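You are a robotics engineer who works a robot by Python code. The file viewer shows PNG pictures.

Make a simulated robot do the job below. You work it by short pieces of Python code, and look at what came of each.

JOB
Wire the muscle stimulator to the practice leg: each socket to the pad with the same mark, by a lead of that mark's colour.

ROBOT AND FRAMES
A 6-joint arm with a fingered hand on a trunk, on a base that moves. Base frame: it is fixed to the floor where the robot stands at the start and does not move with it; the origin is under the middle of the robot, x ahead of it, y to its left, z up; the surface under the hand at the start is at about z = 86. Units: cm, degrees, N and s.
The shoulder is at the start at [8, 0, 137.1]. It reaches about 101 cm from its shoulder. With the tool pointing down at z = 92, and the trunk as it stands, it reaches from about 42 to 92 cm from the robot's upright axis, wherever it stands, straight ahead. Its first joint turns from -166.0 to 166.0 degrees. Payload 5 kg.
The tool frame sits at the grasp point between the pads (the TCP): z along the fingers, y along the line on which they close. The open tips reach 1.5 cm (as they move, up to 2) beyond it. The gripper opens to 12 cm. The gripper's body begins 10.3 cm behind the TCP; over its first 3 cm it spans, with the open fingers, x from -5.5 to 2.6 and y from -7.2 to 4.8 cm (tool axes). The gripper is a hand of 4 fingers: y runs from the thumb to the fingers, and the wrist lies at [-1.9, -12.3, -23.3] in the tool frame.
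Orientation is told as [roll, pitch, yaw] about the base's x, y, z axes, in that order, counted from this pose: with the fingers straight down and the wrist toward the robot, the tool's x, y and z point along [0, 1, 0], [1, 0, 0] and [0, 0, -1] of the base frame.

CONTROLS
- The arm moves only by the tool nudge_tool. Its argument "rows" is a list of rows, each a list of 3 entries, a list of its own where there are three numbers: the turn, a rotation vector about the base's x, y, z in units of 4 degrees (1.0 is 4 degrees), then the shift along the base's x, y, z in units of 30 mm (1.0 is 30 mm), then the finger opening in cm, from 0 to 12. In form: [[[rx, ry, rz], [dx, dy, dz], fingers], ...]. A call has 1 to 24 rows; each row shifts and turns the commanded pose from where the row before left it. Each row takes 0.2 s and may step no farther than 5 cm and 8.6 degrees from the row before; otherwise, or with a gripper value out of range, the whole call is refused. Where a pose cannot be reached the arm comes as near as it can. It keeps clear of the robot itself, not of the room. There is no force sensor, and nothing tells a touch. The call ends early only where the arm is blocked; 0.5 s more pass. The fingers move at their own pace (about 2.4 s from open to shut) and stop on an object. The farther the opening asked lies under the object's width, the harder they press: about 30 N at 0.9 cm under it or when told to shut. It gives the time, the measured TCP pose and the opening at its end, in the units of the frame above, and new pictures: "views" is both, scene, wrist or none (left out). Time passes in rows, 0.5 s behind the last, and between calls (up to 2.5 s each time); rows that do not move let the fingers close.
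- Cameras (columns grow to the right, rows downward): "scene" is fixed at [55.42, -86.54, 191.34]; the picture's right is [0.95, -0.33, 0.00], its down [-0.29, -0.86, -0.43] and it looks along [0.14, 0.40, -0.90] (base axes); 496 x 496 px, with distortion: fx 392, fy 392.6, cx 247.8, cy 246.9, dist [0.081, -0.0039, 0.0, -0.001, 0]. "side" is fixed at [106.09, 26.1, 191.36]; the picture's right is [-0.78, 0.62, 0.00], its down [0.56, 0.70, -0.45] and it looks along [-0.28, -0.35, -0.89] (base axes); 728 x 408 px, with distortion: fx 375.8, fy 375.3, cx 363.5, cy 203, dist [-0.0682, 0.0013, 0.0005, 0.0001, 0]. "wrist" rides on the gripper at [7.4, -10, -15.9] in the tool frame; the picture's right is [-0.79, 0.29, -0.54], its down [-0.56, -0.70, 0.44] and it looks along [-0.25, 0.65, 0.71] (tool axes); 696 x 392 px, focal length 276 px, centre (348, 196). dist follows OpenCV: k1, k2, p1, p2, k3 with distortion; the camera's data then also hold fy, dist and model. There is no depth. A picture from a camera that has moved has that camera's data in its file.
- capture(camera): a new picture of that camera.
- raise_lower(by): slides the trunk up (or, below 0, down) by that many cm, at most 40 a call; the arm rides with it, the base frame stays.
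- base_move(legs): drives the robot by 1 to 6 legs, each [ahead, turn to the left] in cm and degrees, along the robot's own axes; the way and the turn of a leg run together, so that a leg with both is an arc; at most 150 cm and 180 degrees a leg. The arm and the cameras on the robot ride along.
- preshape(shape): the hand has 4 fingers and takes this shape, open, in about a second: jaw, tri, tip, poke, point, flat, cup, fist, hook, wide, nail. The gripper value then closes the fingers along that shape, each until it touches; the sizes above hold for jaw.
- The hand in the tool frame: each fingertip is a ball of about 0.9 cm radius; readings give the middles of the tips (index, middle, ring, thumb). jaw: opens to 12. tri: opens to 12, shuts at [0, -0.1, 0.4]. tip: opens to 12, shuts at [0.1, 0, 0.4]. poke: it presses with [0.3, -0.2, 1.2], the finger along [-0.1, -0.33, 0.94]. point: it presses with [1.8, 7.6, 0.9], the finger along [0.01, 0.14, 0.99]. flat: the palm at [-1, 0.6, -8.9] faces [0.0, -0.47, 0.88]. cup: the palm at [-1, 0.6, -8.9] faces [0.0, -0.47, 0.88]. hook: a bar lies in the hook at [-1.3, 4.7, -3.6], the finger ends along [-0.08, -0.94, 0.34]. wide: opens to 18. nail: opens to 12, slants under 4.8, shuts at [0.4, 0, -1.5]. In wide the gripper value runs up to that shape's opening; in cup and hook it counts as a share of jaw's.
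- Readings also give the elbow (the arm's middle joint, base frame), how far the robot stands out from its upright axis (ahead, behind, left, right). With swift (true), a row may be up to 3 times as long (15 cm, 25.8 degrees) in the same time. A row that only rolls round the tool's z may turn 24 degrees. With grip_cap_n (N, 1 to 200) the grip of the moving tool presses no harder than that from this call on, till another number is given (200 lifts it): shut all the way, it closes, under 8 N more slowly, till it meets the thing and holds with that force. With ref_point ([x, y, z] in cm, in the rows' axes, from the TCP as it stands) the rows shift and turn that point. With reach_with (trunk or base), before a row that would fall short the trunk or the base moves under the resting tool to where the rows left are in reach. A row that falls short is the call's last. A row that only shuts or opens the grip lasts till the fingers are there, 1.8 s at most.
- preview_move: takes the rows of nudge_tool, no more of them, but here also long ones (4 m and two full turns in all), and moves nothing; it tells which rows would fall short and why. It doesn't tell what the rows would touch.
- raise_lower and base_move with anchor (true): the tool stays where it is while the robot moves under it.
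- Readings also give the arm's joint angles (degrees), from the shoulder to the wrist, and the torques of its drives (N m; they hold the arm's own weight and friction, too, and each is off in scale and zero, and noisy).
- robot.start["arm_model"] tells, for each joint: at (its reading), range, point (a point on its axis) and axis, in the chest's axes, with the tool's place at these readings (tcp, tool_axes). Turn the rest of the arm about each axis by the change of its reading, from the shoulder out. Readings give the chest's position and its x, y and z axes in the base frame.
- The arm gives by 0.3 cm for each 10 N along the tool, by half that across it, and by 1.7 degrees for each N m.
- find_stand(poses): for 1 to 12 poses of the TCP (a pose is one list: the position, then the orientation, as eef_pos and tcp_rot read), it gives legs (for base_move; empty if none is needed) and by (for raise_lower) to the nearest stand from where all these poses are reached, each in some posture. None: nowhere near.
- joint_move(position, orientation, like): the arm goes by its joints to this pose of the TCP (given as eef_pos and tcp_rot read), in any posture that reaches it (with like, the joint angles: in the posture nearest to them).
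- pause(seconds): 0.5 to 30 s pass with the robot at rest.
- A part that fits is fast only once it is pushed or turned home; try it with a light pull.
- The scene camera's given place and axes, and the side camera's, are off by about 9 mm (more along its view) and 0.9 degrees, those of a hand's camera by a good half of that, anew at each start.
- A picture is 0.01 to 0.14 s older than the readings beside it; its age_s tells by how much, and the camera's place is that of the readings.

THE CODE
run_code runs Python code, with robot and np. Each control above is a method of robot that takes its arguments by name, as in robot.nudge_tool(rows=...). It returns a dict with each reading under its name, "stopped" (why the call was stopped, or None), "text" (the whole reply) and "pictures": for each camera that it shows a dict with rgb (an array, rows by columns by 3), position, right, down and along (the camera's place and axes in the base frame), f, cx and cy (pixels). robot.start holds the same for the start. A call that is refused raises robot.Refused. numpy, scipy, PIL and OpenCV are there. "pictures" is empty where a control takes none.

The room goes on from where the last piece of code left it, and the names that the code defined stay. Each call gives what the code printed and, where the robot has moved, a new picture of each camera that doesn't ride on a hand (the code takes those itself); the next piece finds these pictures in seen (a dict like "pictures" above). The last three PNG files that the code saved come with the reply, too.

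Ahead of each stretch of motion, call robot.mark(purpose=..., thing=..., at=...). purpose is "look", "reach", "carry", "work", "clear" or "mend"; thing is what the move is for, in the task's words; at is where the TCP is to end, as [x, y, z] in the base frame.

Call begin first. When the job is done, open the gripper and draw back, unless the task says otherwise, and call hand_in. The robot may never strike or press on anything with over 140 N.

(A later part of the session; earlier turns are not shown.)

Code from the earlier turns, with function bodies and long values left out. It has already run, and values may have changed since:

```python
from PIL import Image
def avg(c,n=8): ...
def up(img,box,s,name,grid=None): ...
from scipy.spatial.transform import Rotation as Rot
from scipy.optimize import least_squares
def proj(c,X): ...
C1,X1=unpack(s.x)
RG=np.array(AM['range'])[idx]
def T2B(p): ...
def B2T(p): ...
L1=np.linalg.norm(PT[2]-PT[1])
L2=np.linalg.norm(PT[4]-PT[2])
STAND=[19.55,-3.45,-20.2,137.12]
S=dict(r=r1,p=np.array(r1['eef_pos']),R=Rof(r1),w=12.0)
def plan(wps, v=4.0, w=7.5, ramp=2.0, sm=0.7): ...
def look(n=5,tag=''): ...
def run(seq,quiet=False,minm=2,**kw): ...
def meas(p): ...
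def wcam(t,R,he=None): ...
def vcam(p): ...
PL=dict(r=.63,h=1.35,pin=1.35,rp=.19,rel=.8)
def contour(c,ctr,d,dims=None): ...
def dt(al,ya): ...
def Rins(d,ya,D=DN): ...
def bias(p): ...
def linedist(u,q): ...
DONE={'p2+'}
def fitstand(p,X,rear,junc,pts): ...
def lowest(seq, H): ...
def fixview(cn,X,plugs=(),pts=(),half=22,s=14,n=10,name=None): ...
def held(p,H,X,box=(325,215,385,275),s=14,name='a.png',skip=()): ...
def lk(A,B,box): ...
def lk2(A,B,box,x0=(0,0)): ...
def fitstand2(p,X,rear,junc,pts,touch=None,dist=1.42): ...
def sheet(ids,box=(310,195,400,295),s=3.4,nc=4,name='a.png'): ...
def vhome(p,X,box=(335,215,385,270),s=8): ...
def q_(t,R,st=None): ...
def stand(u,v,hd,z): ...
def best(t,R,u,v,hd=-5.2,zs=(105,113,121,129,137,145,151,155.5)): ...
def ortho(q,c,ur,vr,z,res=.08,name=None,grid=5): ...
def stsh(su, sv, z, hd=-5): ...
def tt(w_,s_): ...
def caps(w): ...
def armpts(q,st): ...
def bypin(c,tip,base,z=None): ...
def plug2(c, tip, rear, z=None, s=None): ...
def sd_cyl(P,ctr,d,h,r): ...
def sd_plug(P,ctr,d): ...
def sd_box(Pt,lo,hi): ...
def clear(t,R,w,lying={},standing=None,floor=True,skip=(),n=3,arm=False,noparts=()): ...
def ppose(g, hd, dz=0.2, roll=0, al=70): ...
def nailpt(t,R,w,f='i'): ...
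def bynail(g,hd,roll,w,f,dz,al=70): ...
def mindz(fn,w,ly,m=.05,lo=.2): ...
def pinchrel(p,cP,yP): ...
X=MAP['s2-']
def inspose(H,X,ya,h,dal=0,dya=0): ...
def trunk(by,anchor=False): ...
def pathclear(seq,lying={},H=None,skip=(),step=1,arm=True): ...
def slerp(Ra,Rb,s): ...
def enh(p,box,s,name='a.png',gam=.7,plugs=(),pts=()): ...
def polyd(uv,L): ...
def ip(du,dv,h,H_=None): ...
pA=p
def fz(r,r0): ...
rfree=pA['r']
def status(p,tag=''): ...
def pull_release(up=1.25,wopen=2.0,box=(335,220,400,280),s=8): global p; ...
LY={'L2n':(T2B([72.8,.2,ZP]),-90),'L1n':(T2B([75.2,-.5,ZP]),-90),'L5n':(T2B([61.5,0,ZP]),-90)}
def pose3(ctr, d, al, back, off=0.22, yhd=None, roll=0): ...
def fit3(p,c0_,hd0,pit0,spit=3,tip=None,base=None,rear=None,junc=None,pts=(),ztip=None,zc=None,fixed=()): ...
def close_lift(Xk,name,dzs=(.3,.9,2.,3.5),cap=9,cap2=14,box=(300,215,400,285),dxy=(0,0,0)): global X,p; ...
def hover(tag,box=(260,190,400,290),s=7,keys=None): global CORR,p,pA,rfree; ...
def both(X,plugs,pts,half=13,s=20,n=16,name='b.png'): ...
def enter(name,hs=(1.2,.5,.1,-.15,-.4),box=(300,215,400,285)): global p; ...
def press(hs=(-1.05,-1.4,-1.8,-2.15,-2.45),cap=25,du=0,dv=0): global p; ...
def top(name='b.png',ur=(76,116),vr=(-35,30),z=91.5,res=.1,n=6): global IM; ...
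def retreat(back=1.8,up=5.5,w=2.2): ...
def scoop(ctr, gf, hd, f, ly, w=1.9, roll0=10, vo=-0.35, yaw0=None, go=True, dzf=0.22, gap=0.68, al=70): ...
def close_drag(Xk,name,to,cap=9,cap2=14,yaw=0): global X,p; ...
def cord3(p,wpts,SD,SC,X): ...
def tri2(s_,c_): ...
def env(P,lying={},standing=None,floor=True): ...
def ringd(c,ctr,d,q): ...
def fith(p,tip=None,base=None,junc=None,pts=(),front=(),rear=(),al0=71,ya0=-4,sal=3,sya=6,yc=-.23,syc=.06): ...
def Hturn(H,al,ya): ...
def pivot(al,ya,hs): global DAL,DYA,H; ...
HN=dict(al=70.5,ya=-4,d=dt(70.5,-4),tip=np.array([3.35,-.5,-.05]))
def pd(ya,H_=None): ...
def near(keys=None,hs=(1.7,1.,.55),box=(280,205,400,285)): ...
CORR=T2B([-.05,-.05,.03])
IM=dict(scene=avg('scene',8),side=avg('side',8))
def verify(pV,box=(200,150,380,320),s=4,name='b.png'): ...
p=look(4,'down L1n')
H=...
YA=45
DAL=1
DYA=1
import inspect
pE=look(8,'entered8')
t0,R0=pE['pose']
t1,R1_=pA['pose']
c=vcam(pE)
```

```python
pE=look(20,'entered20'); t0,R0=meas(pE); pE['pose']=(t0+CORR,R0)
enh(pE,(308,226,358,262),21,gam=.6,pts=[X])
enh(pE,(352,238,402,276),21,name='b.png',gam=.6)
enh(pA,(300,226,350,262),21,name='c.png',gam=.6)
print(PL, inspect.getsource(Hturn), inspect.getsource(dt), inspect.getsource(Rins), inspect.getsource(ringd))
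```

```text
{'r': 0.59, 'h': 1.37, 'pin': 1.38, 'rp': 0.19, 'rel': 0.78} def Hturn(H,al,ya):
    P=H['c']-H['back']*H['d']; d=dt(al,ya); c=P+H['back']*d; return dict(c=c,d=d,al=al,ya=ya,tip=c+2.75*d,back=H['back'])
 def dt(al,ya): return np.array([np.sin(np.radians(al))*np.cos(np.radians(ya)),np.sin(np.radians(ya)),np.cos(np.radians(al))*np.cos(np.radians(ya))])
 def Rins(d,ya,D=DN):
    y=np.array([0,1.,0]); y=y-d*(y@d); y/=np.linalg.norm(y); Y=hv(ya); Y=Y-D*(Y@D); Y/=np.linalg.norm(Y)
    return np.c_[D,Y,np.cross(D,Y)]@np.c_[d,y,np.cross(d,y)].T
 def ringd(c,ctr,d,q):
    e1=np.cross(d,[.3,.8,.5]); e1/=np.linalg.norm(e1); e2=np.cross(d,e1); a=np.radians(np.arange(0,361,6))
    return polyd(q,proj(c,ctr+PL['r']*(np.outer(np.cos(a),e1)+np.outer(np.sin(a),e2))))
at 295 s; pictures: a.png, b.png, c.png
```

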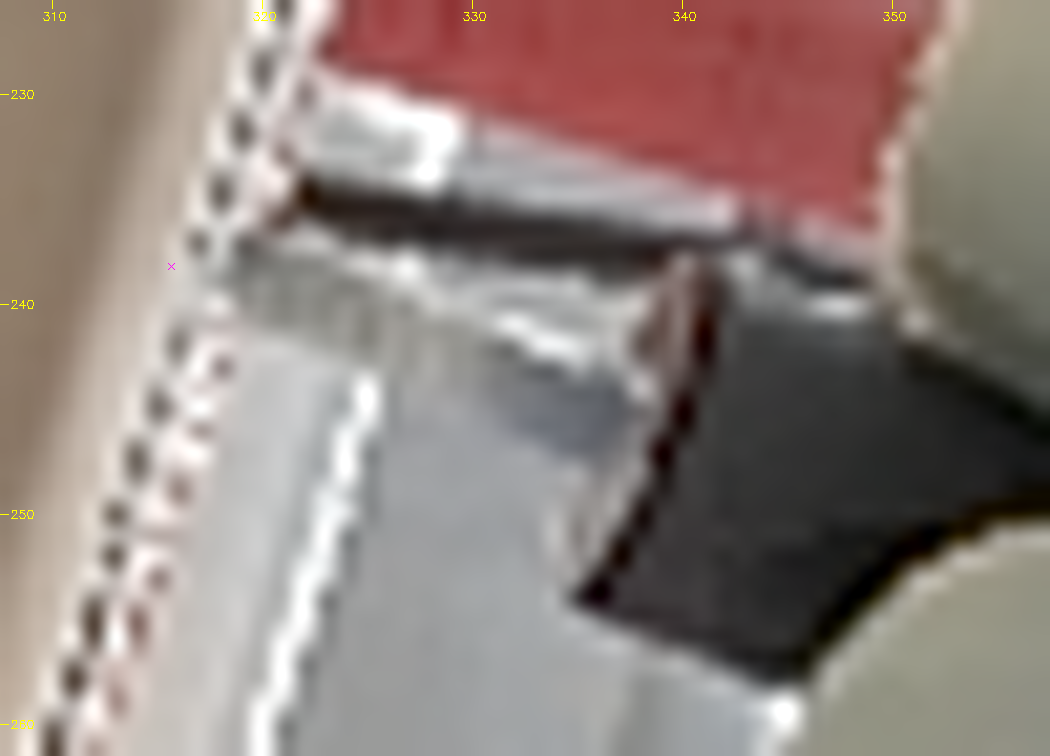

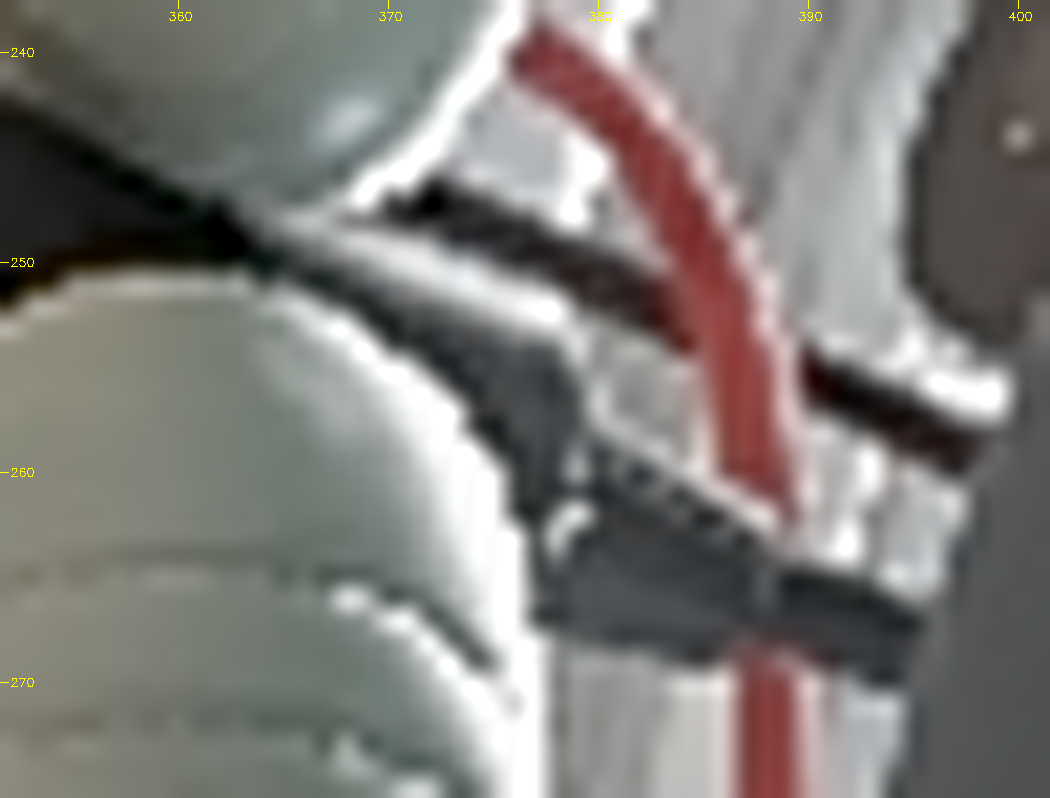

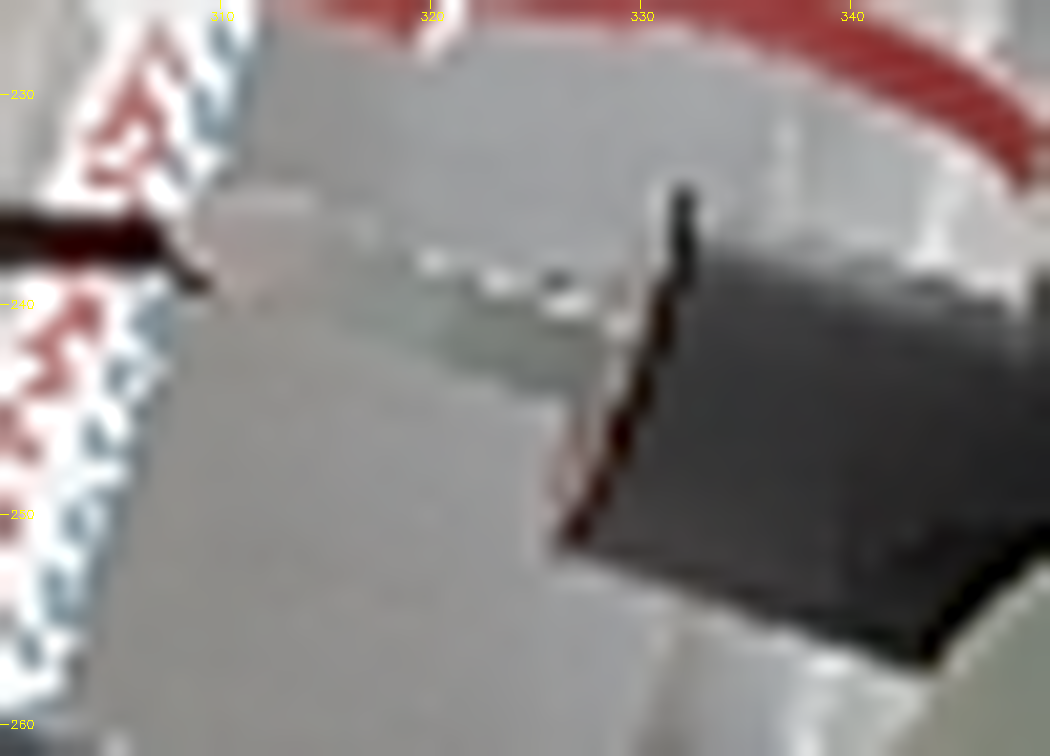

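```python
qs=avg('scene',40); u=proj(C1['scene'],X)[0]; print(u, proj(C1['scene'],X+[0,0,1.38]),proj(C1['scene'],X+T2B([.3,0,0])),proj(C1['scene'],X+T2B([0,.3,0])))
box=(243,114,264,135)
A=qs['f32']; B=IM['scene']['f32']
def z_(a): return up(np.clip(a,0,255).astype(np.uint8),box,24,None,2)
Image.fromarray(np.hstack([z_(A),z_(B),z_(128+1.5*(A-B))])).save('a.png')
np.set_printoptions(linewidth=200)
print(np.arange(249,259)); 
for y in range(119,132): print(y,(A[y,249:259].mean(1)).round().astype(int),(B[y,249:259].mean(1)).round().astype(int))
```

```text
[253.47 127.91] [[253.55 124.89]] [[254.38 127.86]] [[253.4 127.2]]
[249 250 251 252 253 254 255 256 257 258]
119 [138 145 148 130  63  21  55 124 163 163] [130 120  71  30  33  97 164 166 164 165]
120 [128 142 146 122  54  22  48  89 117 147] [147 152 112  54  64 125 162 164 163 165]
121 [142 151 162 130  56  28  53  82 111 150] [156 159 151 121 135 158 163 163 163 164]
122 [163 162 179 153  73  22  47 100 135 152] [157 157 155 144 156 159 161 161 162 163]
123 [175 164 172 150  90  32  65 137 151 153] [158 158 159 158 160 159 161 161 162 164]
124 [181 155 142 118  67  27  73 147 150 151] [160 162 161 161 160 159 160 162 162 161]
125 [151 137  99  60  31  36  73 103  95  93] [133 133 129 135 145 134 120 113 104 101]
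126 [113  88  80  82  67  98 125  88  58  58] [ 66  69  98 147 170 164 136  93  62  61]
127 [ 60  61 128 136 114 149 174 133  72  57] [ 50  78 166 192 174 180 193 148  79  60]
128 [ 35  64 147 151 111 138 179 154  85  59] [ 52  88 188 191 140 156 199 170  92  63]
129 [ 39  55 119 154 159 171 172 123  67  57] [ 58  73 148 188 189 195 191 135  73  62]
130 [ 42  43  67 101 118 122 110  75  55  59] [ 61  59  85 122 138 139 124  83  60  61]
131 [45 51 87 56 54 58 73 97 71 68] [ 62  64 101  68  65  66  79 103  77  72]
at 295 s; pictures: a.png
```

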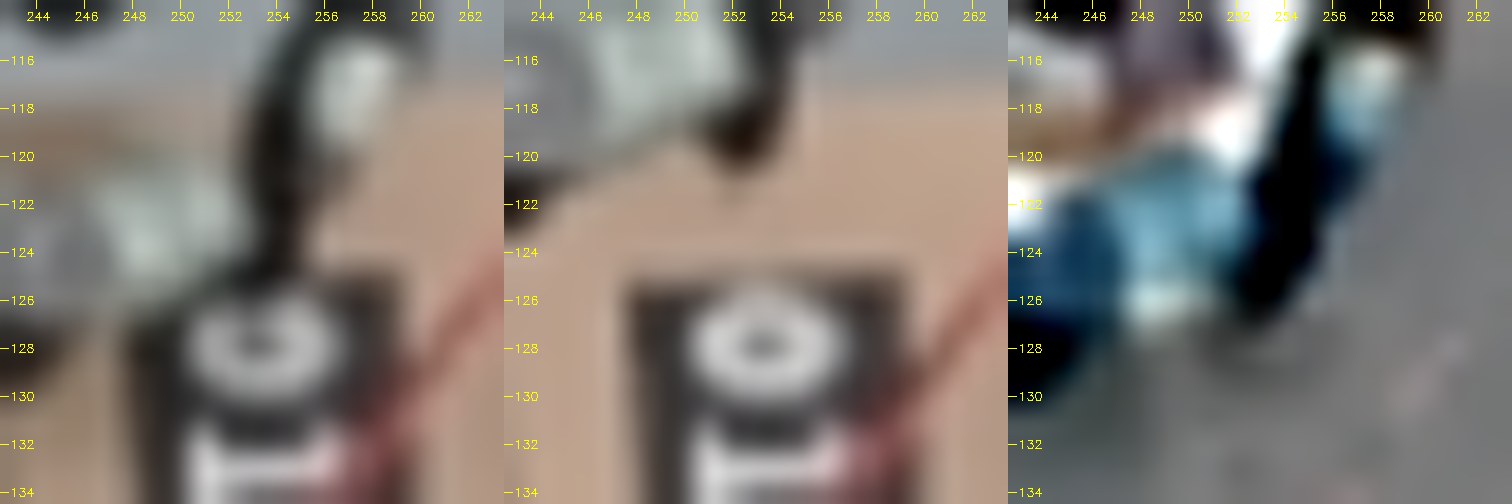

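```python
def fith2(p,tip=None,base=None,junc=None,pts=(),front=(),fx=(),al0=71,ya0=-4,sal=5,sya=6,yc=-.23,syc=.06):
    # fx: (camera, s along the axis, axis 0/1, pixel value, sigma) from the fixed cameras
    c0=wcam(np.zeros(3),np.eye(3)); x=np.r_[.8,-.3,-1.05,al0,ya0]; t0,R0=p['pose']
    def rs(y):
        d=dt(*y[3:]); u=contour(c0,y[:3],d)[0]; pin=y[:3]+d*((np.array([.4,0,-1.5])-y[:3])@d); r=[[linedist(u,q)/.3 for q in pts]]
        for q,s_,sg in((junc,-2.15,.7),(tip,2.75,.4),(base,1.37,.5)):
            if q is not None: r.append((proj(c0,y[:3]+d*s_)[0]-q)/sg)
        if len(front): r.append(ringd(c0,y[:3]+1.37*d,d,front)/.3)
        r.append([(proj(C1[cn],t0+R0@(y[:3]+d*s_))[0][ax]-val)/sg for cn,s_,ax,val,sg in fx])
        r.append([(pin[1]-yc)/syc,(y[3]-al0)/sal,(y[4]-ya0)/sya]); return np.concatenate(r)
    s=least_squares(rs,x,loss='soft_l1'); x=s.x; d=dt(*x[3:]); sd=np.sqrt(np.diag(np.linalg.inv(s.jac.T@s.jac)))
    out=dict(c=x[:3],d=d,al=x[3],ya=x[4],tip=x[:3]+d*2.75); pin=(x[:3]-[.4,-.2,-1.52]); out['back']=pin@d
    print('in hand',x,'sd',sd,'tip',out['tip'],'worst %.1f back %.2f off %.2f'%(np.abs(s.fun).max(),pin@d,np.linalg.norm(pin-d*(pin@d))),'tip-hole',B2T(t0+R0@out['tip']-X),'dir',B2T(R0@d),s.fun.round(1)); return out
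kw=dict(tip=(318,238.7),base=(337.8,246),junc=(388,266),pts=[(336,254.9),(340,256.3),(344,257.8),(348,240.4),(377,251)],front=[(340.6,240.5),(339.9,244),(338.7,247.5),(337.1,250.6)],al0=78,ya0=-3,yc=-.21)
Hn1=fith2(pE,**kw)
Hn2=fith2(pE,fx=[('scene',1.37,0,253.0,.2),('scene',-.4,0,254.05,.25)],**kw)
kw0=dict(tip=(309.3,237.3),base=(329.2,243.2),junc=(381,259.5),pts=[(328,252.3),(335,254.6),(342,257),(346,239.3)],front=[(330.9,238.5),(329.6,243.3),(328,247.6)],al0=71,ya0=-5,yc=-.25)
Ha1=fith2(pA,**kw0); Ha2=fith2(pA,fx=[('scene',1.37,0,252.4,.25)],**kw0)
t0,R0=pE['pose']; enh(pE,(300,220,400,280),10,gam=.6,plugs=[(t0+R0@Hn2['c'],R0@Hn2['d'])],pts=[X])
```

```text
in hand [ 0.22 -0.22 -0.93 72.71 -3.47] sd [0.04 0.05 0.09 1.81 1.17] tip [ 2.84 -0.38 -0.11] worst 2.0 back 0.00 off 0.62 tip-hole [0.06 0.01 0.17] dir [-0.03  0.08 -1.  ] [ 0.4  0.7  0.7 -1.3  0.  -0.8 -2.   0.8 -0.4  0.5 -0.1  0.7  0.5  0.7  0.3 -0.1 -1.1 -0.1]
in hand [ 0.26 -0.27 -1.01 73.92 -4.13] sd [0.03 0.04 0.07 1.66 1.03] tip [ 2.9  -0.47 -0.25] worst 2.3 back 0.01 off 0.53 tip-hole [-0.11  0.06  0.16] dir [-0.05  0.08 -1.  ] [ 0.5  0.8  0.8 -1.6 -0.1 -1.  -2.1  0.1 -0.8  0.3 -0.2  0.8  0.3  0.5  0.4  2.3 -0.7 -1.  -0.8 -0.2]
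in hand [ 0.82 -0.28 -0.87 68.26 -4.51] sd [0.04 0.05 0.1  1.1  0.79] tip [ 3.36 -0.5   0.15] worst 1.1 back 0.63 off 0.45 tip-hole [-0.07  0.01  2.45] dir [ 0.01  0.01 -1.  ] [ 0.9  0.6 -0.1 -1.1 -0.3 -0.  -0.2 -0.8  0.5  0.3  0.1  0.   0.1  0.4 -0.5  0.1]
in hand [ 0.85 -0.35 -1.01 70.56 -6.02] sd [0.03 0.05 0.09 2.38 1.48] tip [ 3.42 -0.64 -0.1 ] worst 1.7 back 0.60 off 0.34 tip-hole [-0.35  0.09  2.47] dir [-0.03  0.02 -1.  ] [ 1.1  0.7 -0.1 -1.7  0.4 -0.1 -0.  -0.8  1.3  0.4  0.   0.9  0.1  1.3 -0.6 -0.1 -0.2]
at 295 s; pictures: a.png
```

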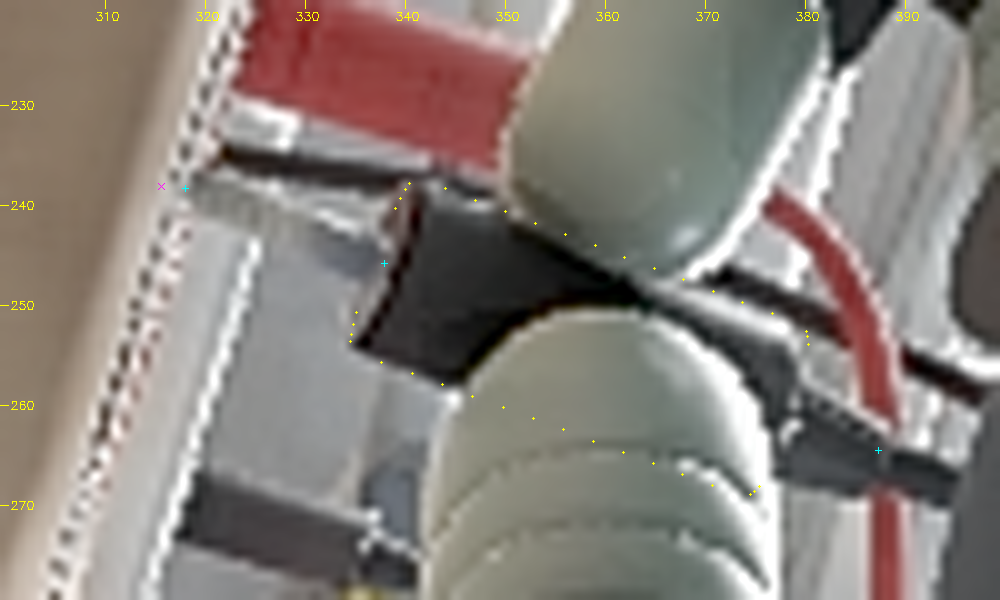

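```python
for al in(74,70,66):
    Hh=Hturn(Hn2,al,-4)
    for h in(-1.38,-1.7):
        print(al,h,clear(*inspose(Hh,X,45,h,0,0),.5,LY,arm=True,n=4))
print(clear(*inspose(H,X,45,-1.38,0,0),.5,LY,arm=True,n=4))
print(B2T(bias(pA)[0]),B2T(bias(pE)[0]))
```

```text
74 -1.38 [(0.51, 'leg', 'idx1'), (0.65, 'table', 'cam'), (1.62, 'rimL', 'cam'), (4.33, 'p2+', 'idx1')]
74 -1.7 [(0.19, 'leg', 'idx1'), (0.33, 'table', 'cam'), (1.48, 'rimL', 'cam'), (4.33, 'p2+', 'idx1')]
70 -1.38 [(0.54, 'leg', 'idx1'), (1.88, 'table', 'cam'), (2.33, 'rimL', 'cam'), (4.33, 'p2+', 'idx1')]
70 -1.7 [(0.22, 'leg', 'idx1'), (1.56, 'table', 'cam'), (2.09, 'rimL', 'cam'), (4.33, 'p2+', 'idx1')]
66 -1.38 [(0.56, 'leg', 'idx1'), (3.12, 'table', 'cam'), (3.37, 'rimL', 'cam'), (4.31, 'p2+', 'idx1')]
66 -1.7 [(0.24, 'leg', 'idx1'), (2.8, 'table', 'cam'), (3.09, 'rimL', 'cam'), (4.31, 'p2+', 'idx1')]
[(1.02, 'leg', 'th1'), (2.22, 'table', 'cam'), (2.64, 'rimL', 'cam'), (4.23, 'p2+', 'idx1')]
[-0.23 -0.01  0.06] [-0.34 -0.1   0.35]
at 295 s; pictures: none, as the robot has not moved
```

```python
H=Hn2; DAL=3; DYA=-.5
robot.mark(purpose='mend',thing='black lead plug, pin missed the hole of pad 1-',at=[float(x) for x in inspose(H,X,YA,.5,DAL,DYA)[0]])
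print(B2T(ip(.08,0,.5)[0]-S['p']),np.degrees(Rot.from_matrix(ip(0,0,.5)[1]@S['R'].T).as_rotvec()))
r=run([(S['p']+[0,0,.45],S['R'],0.),ip(.08,0,.5)])
p=look(2); p=look(16,'re-hover'); t0,R0=meas(p); p['pose']=(t0+CORR,R0); print('tip-hole',B2T(p['pose'][0]+R0@H['tip']-X),B2T(bias(p)[0]))
t0,R0=p['pose']; enh(p,(300,220,400,280),10,gam=.6,plugs=[(t0+R0@H['c'],R0@H['d'])],pts=[X])
enh(p,(304,226,354,262),21,name='b.png',gam=.6,pts=[X])
qs=avg('scene',40); A=qs['f32']; Image.fromarray(np.hstack([z_(A),z_(128+1.5*(A-B))])).save('c.png')
for y in range(119,131): print(y,(A[y,249:259].mean(1)).round().astype(int),(B[y,249:259].mean(1)).round().astype(int))
print([proj(C1['scene'],t0+R0@(H['c']+s*H['d']))[0] for s in(2.75,1.37,.5,0)])
```

```text
[ 0.02 -0.05  0.68] [-2.37 -0.82 -0.2 ]
t 296.3 tab [85.74 21.52 94.14] err [-0.19  0.05 -0.09] [-0.04  0.19 -0.13] w 0.3 tips [0.5, 1.04, -1.43] [0.34, -1.34, -1.69] trunk 125.23
tip-hole [0.03 0.   0.46] [-0.27 -0.01  0.02]
119 [139 150 156 134  64  30  52  98 129 141] [130 120  71  30  33  97 164 166 164 165]
120 [151 156 169 144  67  39  44  63  94 142] [147 152 112  54  64 125 162 164 163 165]
121 [167 165 186 170  81  25  41  84 127 154] [156 159 151 121 135 158 163 163 163 164]
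122 [180 169 182 171  96  30  56 122 151 156] [157 157 155 144 156 159 161 161 162 163]
123 [176 163 156 136  88  32  61 131 155 156] [158 158 159 158 160 159 161 161 162 164]
124 [150 147 127  91  46  21  67 137 154 153] [160 162 161 161 160 159 160 162 162 161]
125 [132 117  86  68  47  49  71  96  98  95] [133 133 129 135 145 134 120 113 104 101]
126 [ 89  70  76 113 109 120 128  88  59  59] [ 66  69  98 147 170 164 136  93  62  61]
127 [ 45  62 133 157 132 151 174 134  73  58] [ 50  78 166 192 174 180 193 148  79  60]
128 [ 38  70 155 159 115 139 179 155  86  60] [ 52  88 188 191 140 156 199 170  92  63]
129 [ 44  59 124 158 163 174 172 123  68  58] [ 58  73 148 188 189 195 191 135  73  62]
130 [ 46  46  70 104 121 125 112  76  56  59] [ 61  59  85 122 138 139 124  83  60  61]
[array([253.59, 126.91]), array([253.83, 124.01]), array([253.99, 122.15]), array([254.08, 121.07])]
at 296 s; pictures: scene, side, a.png, b.png, c.png
```

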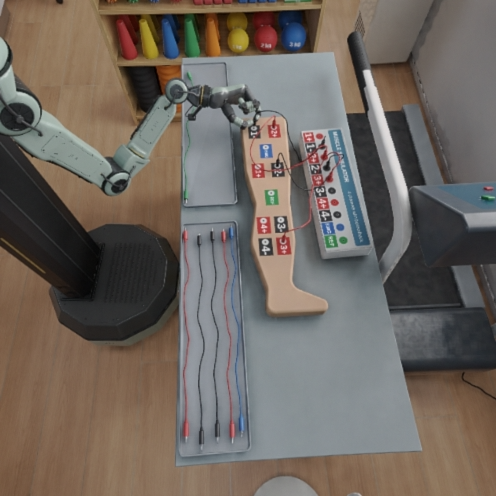

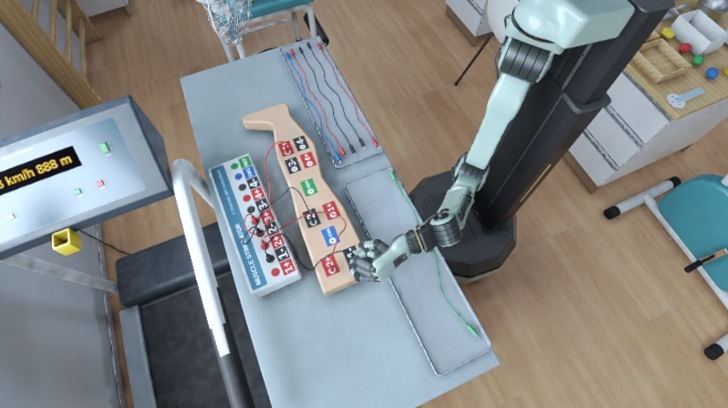

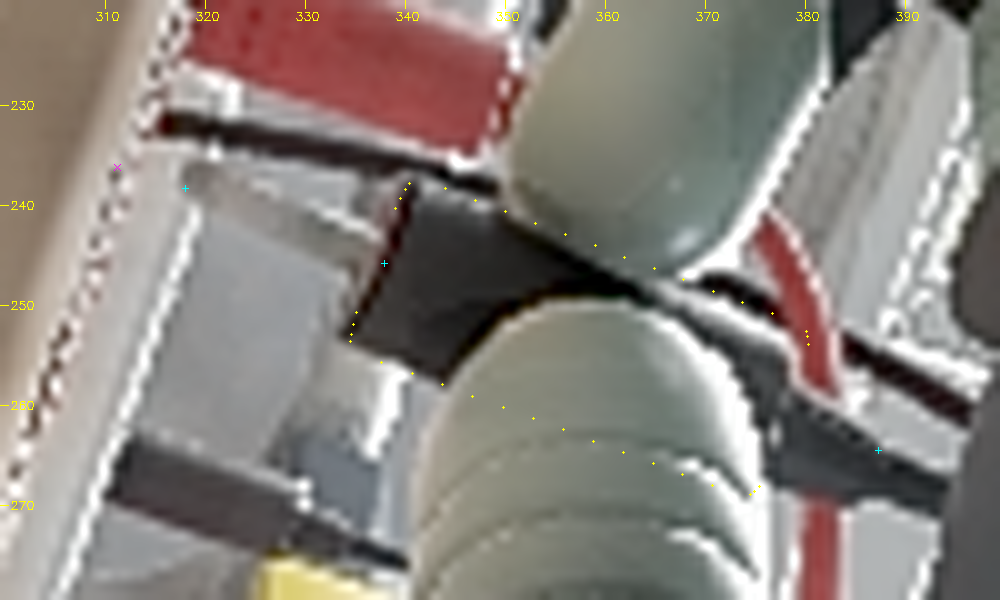

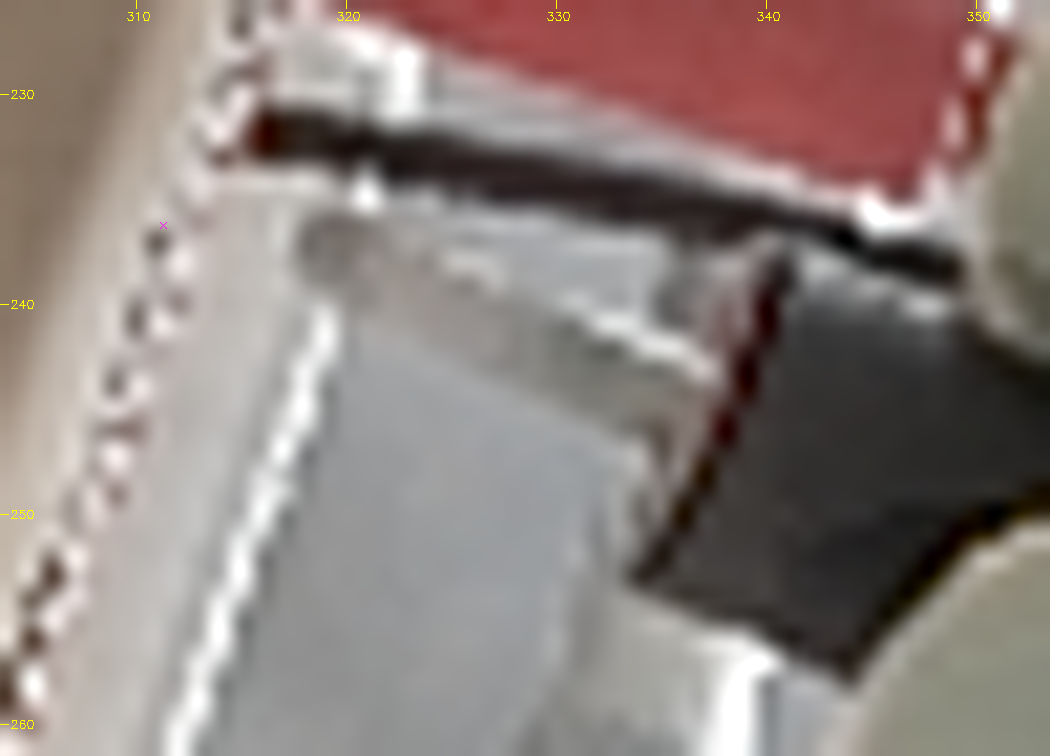

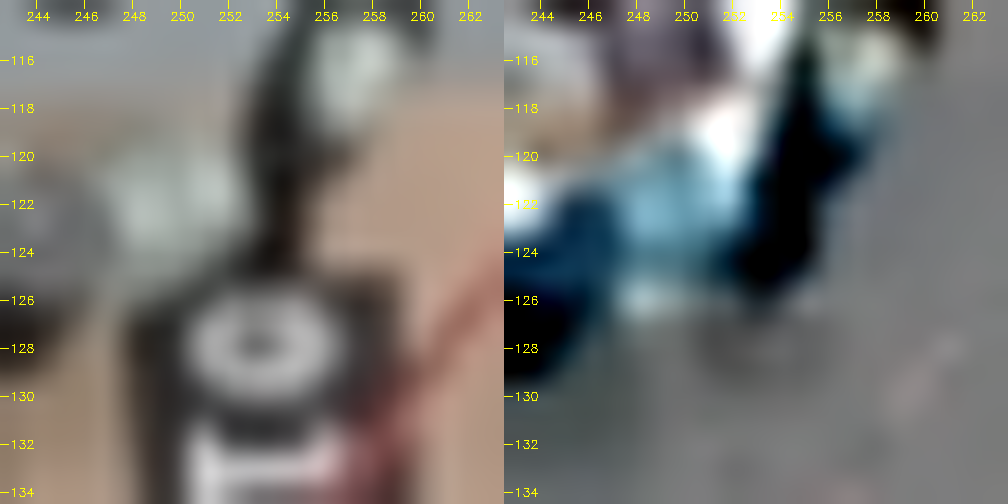

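```python
kw=dict(tip=(317.7,237.0),base=(336.8,245.2),junc=(387.5,266),pts=[(335,254),(339,255.8),(343,257.6),(377,251)],al0=77,sal=1.5,ya0=-2,yc=-.15,syc=.1)
H=fith2(p,fx=[('scene',2.5,0,253.3,.2),('scene',.9,0,253.75,.2)],**kw)
pA=p; rfree=p['r']; b=bias(p)
# keep the hand's present orientation
from scipy.optimize import least_squares
s_=least_squares(lambda y:Rot.from_matrix(inspose(H,X,y[2],0,y[0],y[1])[1]@p['pose'][1].T).as_rotvec(),[5,0,45]); DAL,DYA,YA=s_.x; print(s_.x)
print(B2T(ip(0,0,.46)[0]-S['p']))
```

```text
in hand [ 0.33 -0.3  -1.05 75.59 -3.67] sd [0.03 0.04 0.06 1.69 1.15] tip [ 2.99 -0.47 -0.36] worst 1.7 back 0.06 off 0.48 tip-hole [-0.07  0.1   0.41] dir [-0.05  0.07 -1.  ] [ 0.4 -0.2 -0.8  0.8 -1.6 -1.7 -0.   0.3  1.3 -0.2  0.1 -0.3 -1.4 -0.9 -0.3]
[ 4.82 -0.72 44.78]
[ 0.07 -0.1   0.05]
at 296 s; pictures: none, as the robot has not moved
```

```python
robot.mark(purpose='work',thing='black lead plug into pad 1-',at=[float(x) for x in inspose(H,X,YA,-1.38,DAL,DYA)[0]])
r=run([ip(.04,0,h) for h in(.3,.05,-.2,-.42)])
p=look(6,'entered'); t0,R0=status(p); enh(p,(300,220,400,280),10,gam=.6,plugs=[(t0+R0@H['c'],R0@H['d'])],pts=[X])
```

```text
t 297.3 tab [85.76 21.3  93.57] err [-0.28 -0.06  0.17] [ 0.03  0.11 -0.13] w 0.3 tips [0.5, 1.04, -1.43] [0.22, -1.42, -1.68] trunk 125.23
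 tip-hole [-0.   -0.06 -0.17] F [-2.2 -0.1  2.8] w 0.3 slip [0.92 0.81]
at 297 s; pictures: scene, side, a.png
```

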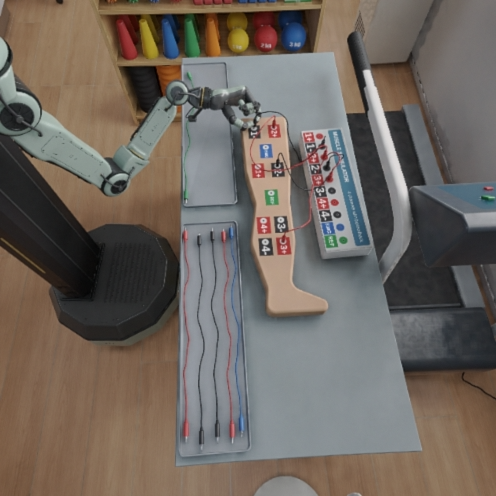

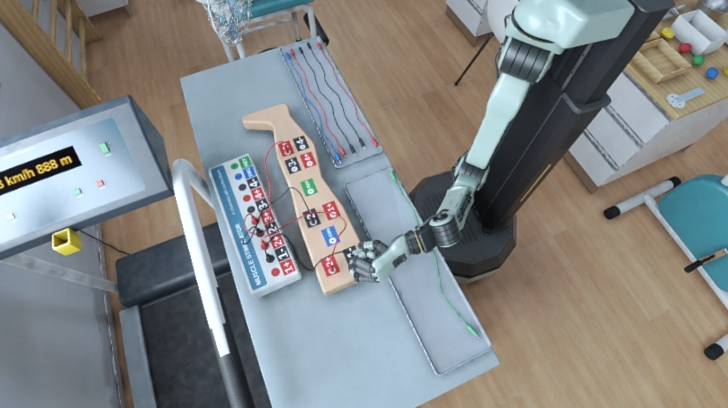

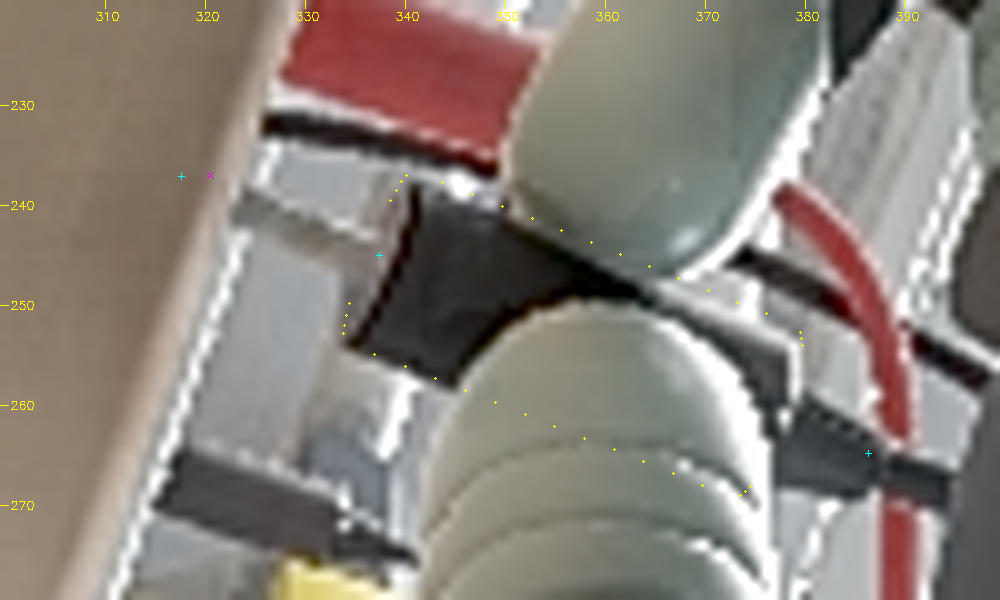

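```python
r=pivot(71.5,-4,(-.55,-.7,-.85))
p=look(4,'deeper'); t0,R0=status(p); enh(p,(300,220,400,280),10,gam=.6,plugs=[(t0+R0@H['c'],R0@H['d'])],pts=[X])
```

```text
(3, 'margin', np.float64(36.1), 'min|q6|', 61, 'maxstep', 0) ((1.09, 'leg', 'idx1'), 2)
t 298.3 tab [85.66 21.45 93.07] err [-0.21 -0.1   0.07] [ 0.04 -0.29 -0.05] w 0.28 tips [0.5, 1.04, -1.43] [0.22, -1.42, -1.68] trunk 125.29
 tip-hole [-0.02 -0.09 -0.69] F [-1.6  0.3  2.9] w 0.28 slip [1.37 1.19]
at 298 s; pictures: scene, side, a.png
```

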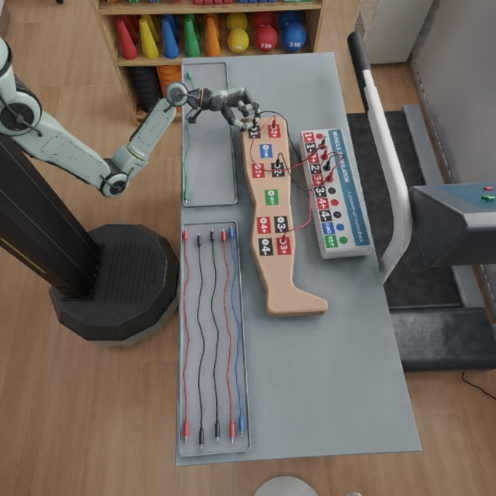

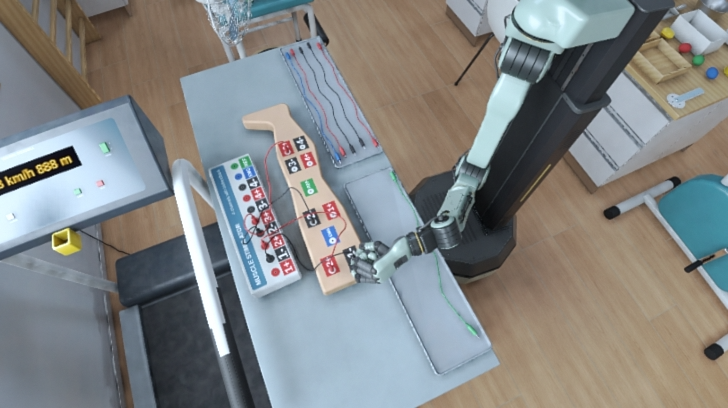

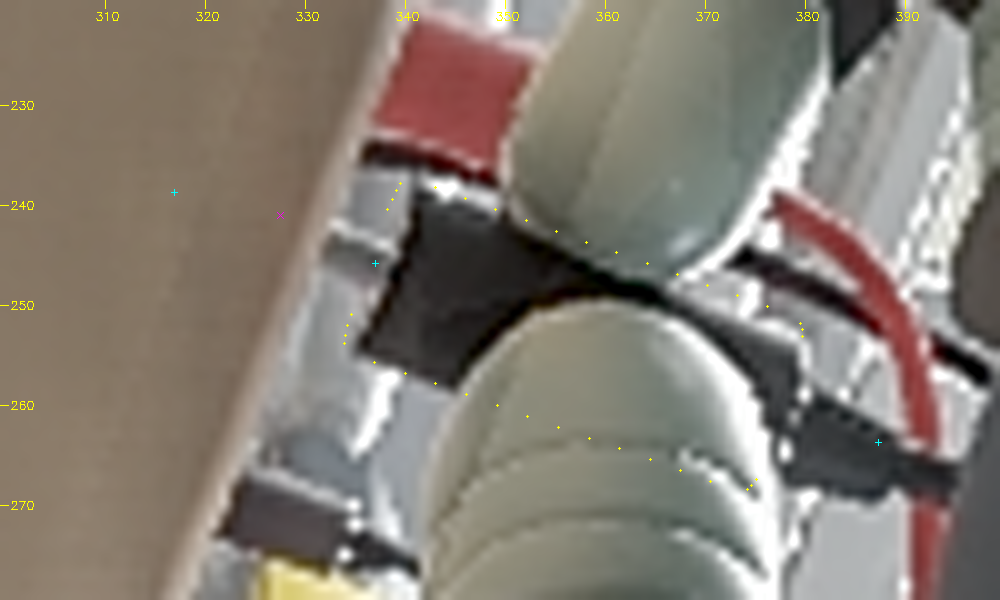

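```python
press(hs=(-1.0,-1.35,-1.75,-2.1,-2.35),cap=26)
t0,R0=p['pose']; print(clear(t0,R0,.5,LY,arm=True))
```

```text
t 299.5 tab [85.57 21.67 92.31] err [-0.3   0.12  0.81] [ 0.18 -0.57 -0.16] w 0.09 tips [0.67, 0.89, -1.25] [0.15, -1.34, -1.78] trunk 125.44
 tip-hole [-0.03  0.05 -1.46] F [-5.9 -2.8 15.4] w 0.09 slip [1.44 1.89]
[(0.49, 'leg', 'th1'), (1.18, 'table', 'cam'), (1.87, 'rimL', 'cam')]
at 300 s; pictures: scene, side, a.png
```

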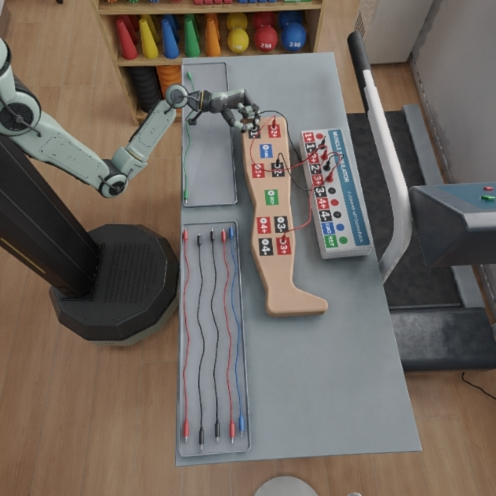

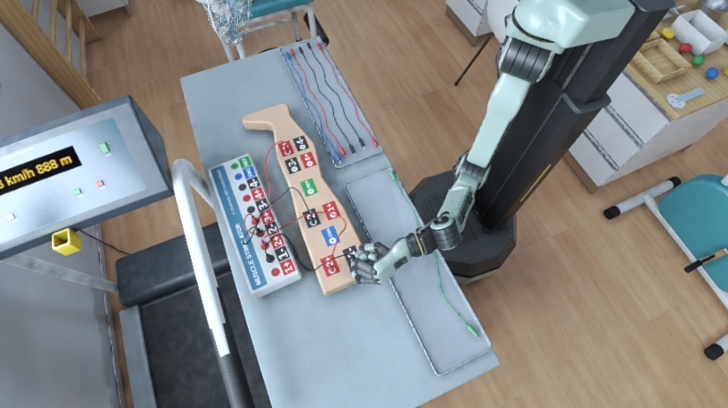

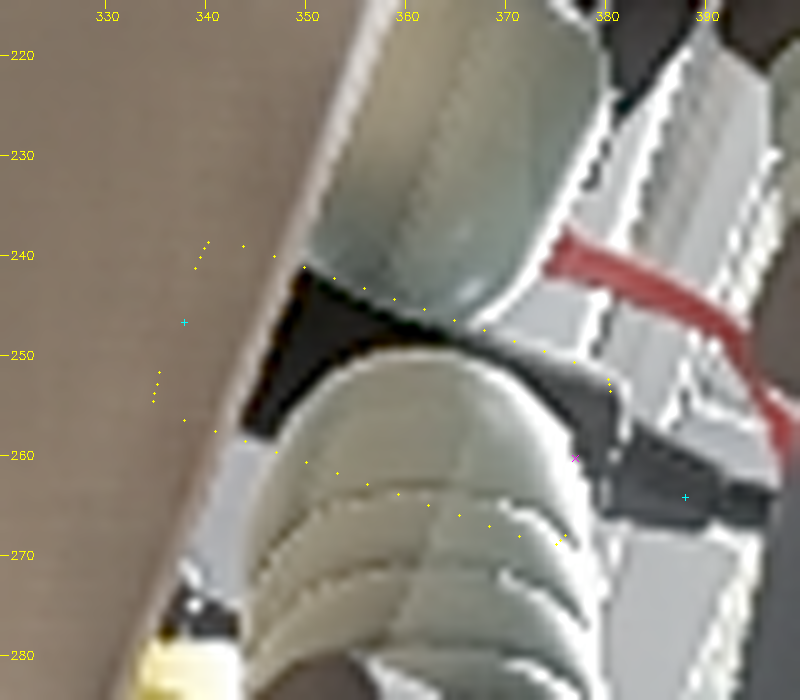

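```python
p1=p; press(hs=(-2.55,-2.7),cap=27)
def rearz(p,px):
    c=vcam(p); zs=np.linspace(1.5,4.5,301); uv=proj(c,X+np.outer(zs,[0,0,1])); d=uv[-1]-uv[0]; d/=np.linalg.norm(d); return zs[np.abs((uv-px)@d).argmin()]
print('leg edge shift',lk2(p1['f32'],p['f32'],(335,262,345,275)),'rear shift',lk2(p1['f32'],p['f32'],(377,252,390,264)))
```

```text
t 300.2 tab [85.46 21.63 92.05] err [-0.4   0.07  0.9 ] [ 0.39 -0.5  -0.04] w 0.05 tips [0.49, 0.97, -1.32] [0.08, -1.18, -1.67] trunk 125.43
 tip-hole [-0.12  0.04 -1.66] F [-6.5 -3.4 19.2] w 0.05 slip [ 5.22 -3.07]
leg edge shift [1.68 0.98] rear shift [0.97 0.61]
at 300 s; pictures: scene, side, a.png
```

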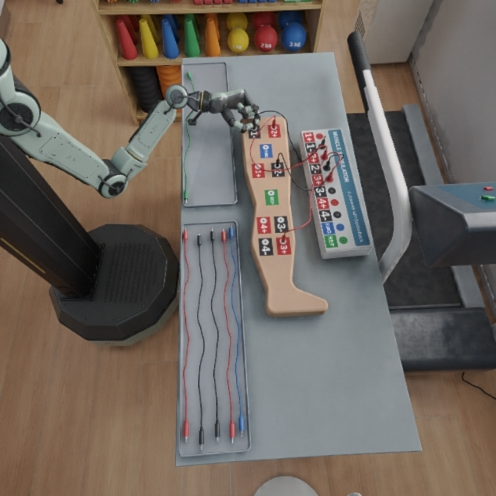

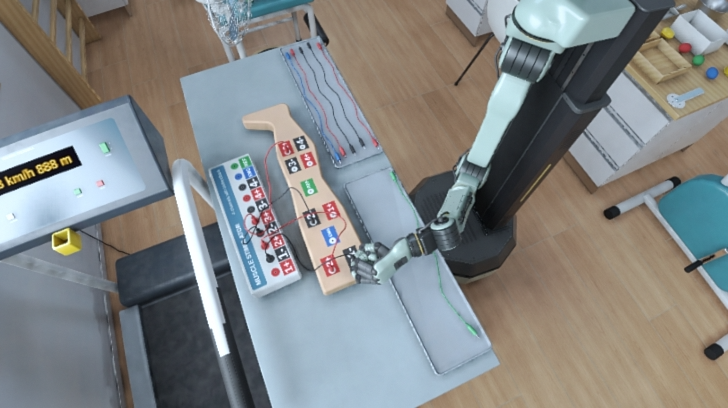

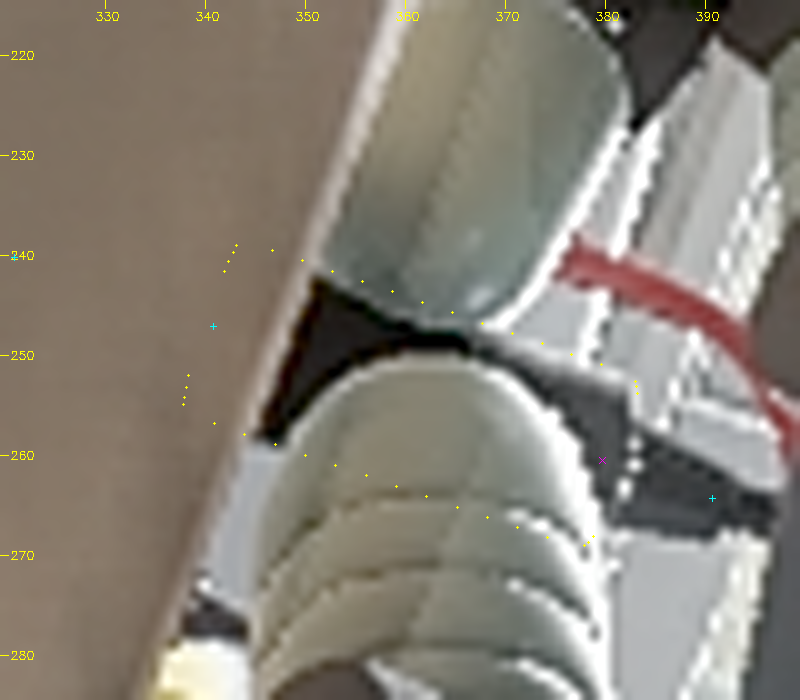

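```python
pull_release(up=1.25)
```

```text
t 301.1 tab [85.53 21.5  92.28] err [-0.33 -0.05 -0.12] [ 0.11  0.21 -0.02] w 0.06 tips [0.51, 0.88, -1.27] [0.14, -1.31, -1.71] trunk 125.44
pull F [-2.2  0.5 -2.5] rise 0.23
t 302.0 tab [85.65 21.51 92.1 ] err [-0.21 -0.04  0.  ] [ 0.11 -0.08 -0.23] w 0.76 tips [0.53, 1.28, -1.28] [0.12, -1.67, -1.73] trunk 125.46
at 302 s; pictures: scene, side, a.png
```

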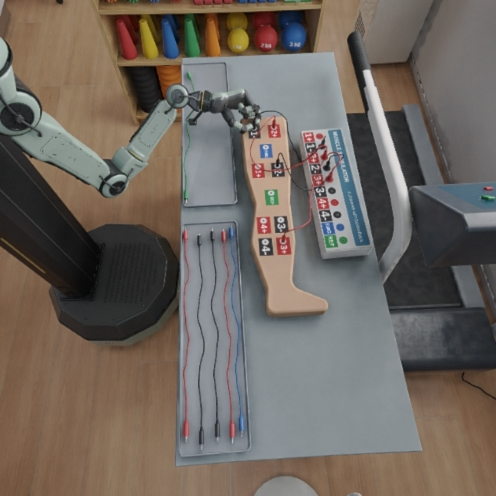

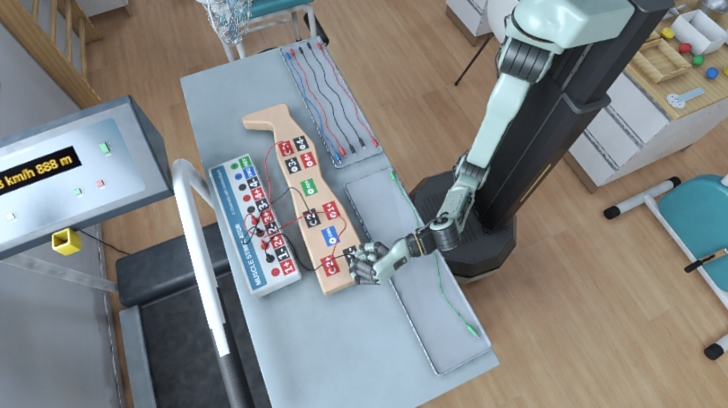

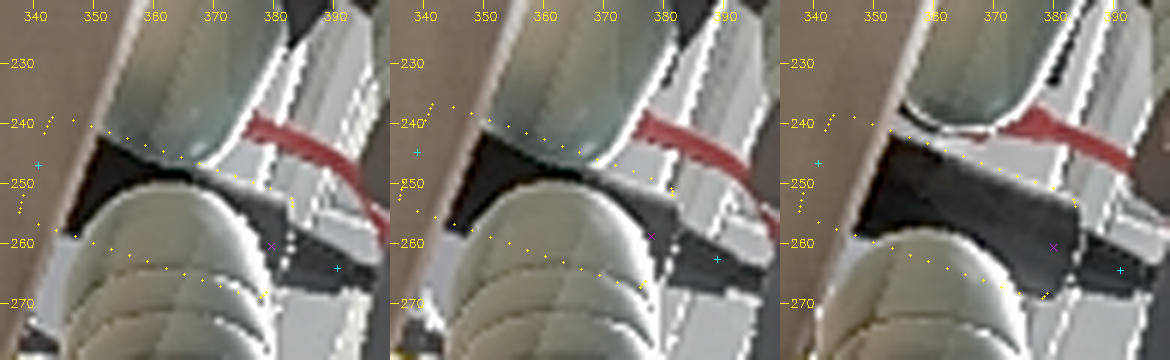

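```python
DONE.add('p1-'); print(S['r']['text']); print(L1,L2,RG,HN)
def stand_t(u,v,hd,z): x=T2B([u,v,0]); return [x[0],x[1],hd-15,z]
print(B2T([STAND[0],STAND[1],0]),STAND[2]+15)
```

```text
time_s: 302.0
eef_pos: [88.3, -1.39, 92.1]
tcp_rot: [-71.6, -4.2, 29.7]
width: 0.76
shape: nail
fingertips: [[0.53, 1.28, -1.28], [-1.15, -0.32, -6.9], [-3.33, -0.51, -7.86], [0.12, -1.67, -1.73]]
joint angles: [-43.7, 11.2, 0.0, 109.8, -51.9, -60.6, -31.8]
joint torques: [0.29, 11.69, 0.97, 10.97, -1.43, 1.1, -0.01]
elbow: [37.97, -1.62, 86.15]
joints allow a turn about the tool's z of: [130.0, -100.0]
trunk travel left (down, up): [-53.1, 30.9]
robot x, y, heading: [19.23, -3.53, -20.2]
stands out: [65.6, 29.6, 35.9, 33.8]
chest position: [19.51, -3.36, 125.46]
chest axes: [[0.9384, -0.3454, 0.0001], [0.3454, 0.9384, 0.0], [0.0, 0.0, 1.0]]
40.8977309884057 34.20787190106979 [[-164.  164.]
 [ -66.  124.]
 [   2.  147.]
 [-164.  164.]
 [-115.  115.]
 [-172.  172.]] {'al': 70.5, 'ya': -4, 'd': array([ 0.94, -0.07,  0.33]), 'tip': array([ 3.35, -0.5 , -0.05])}
[19.78  1.73  0.  ] -5.199999999999999
at 302 s; pictures: none, as the robot has not moved
```

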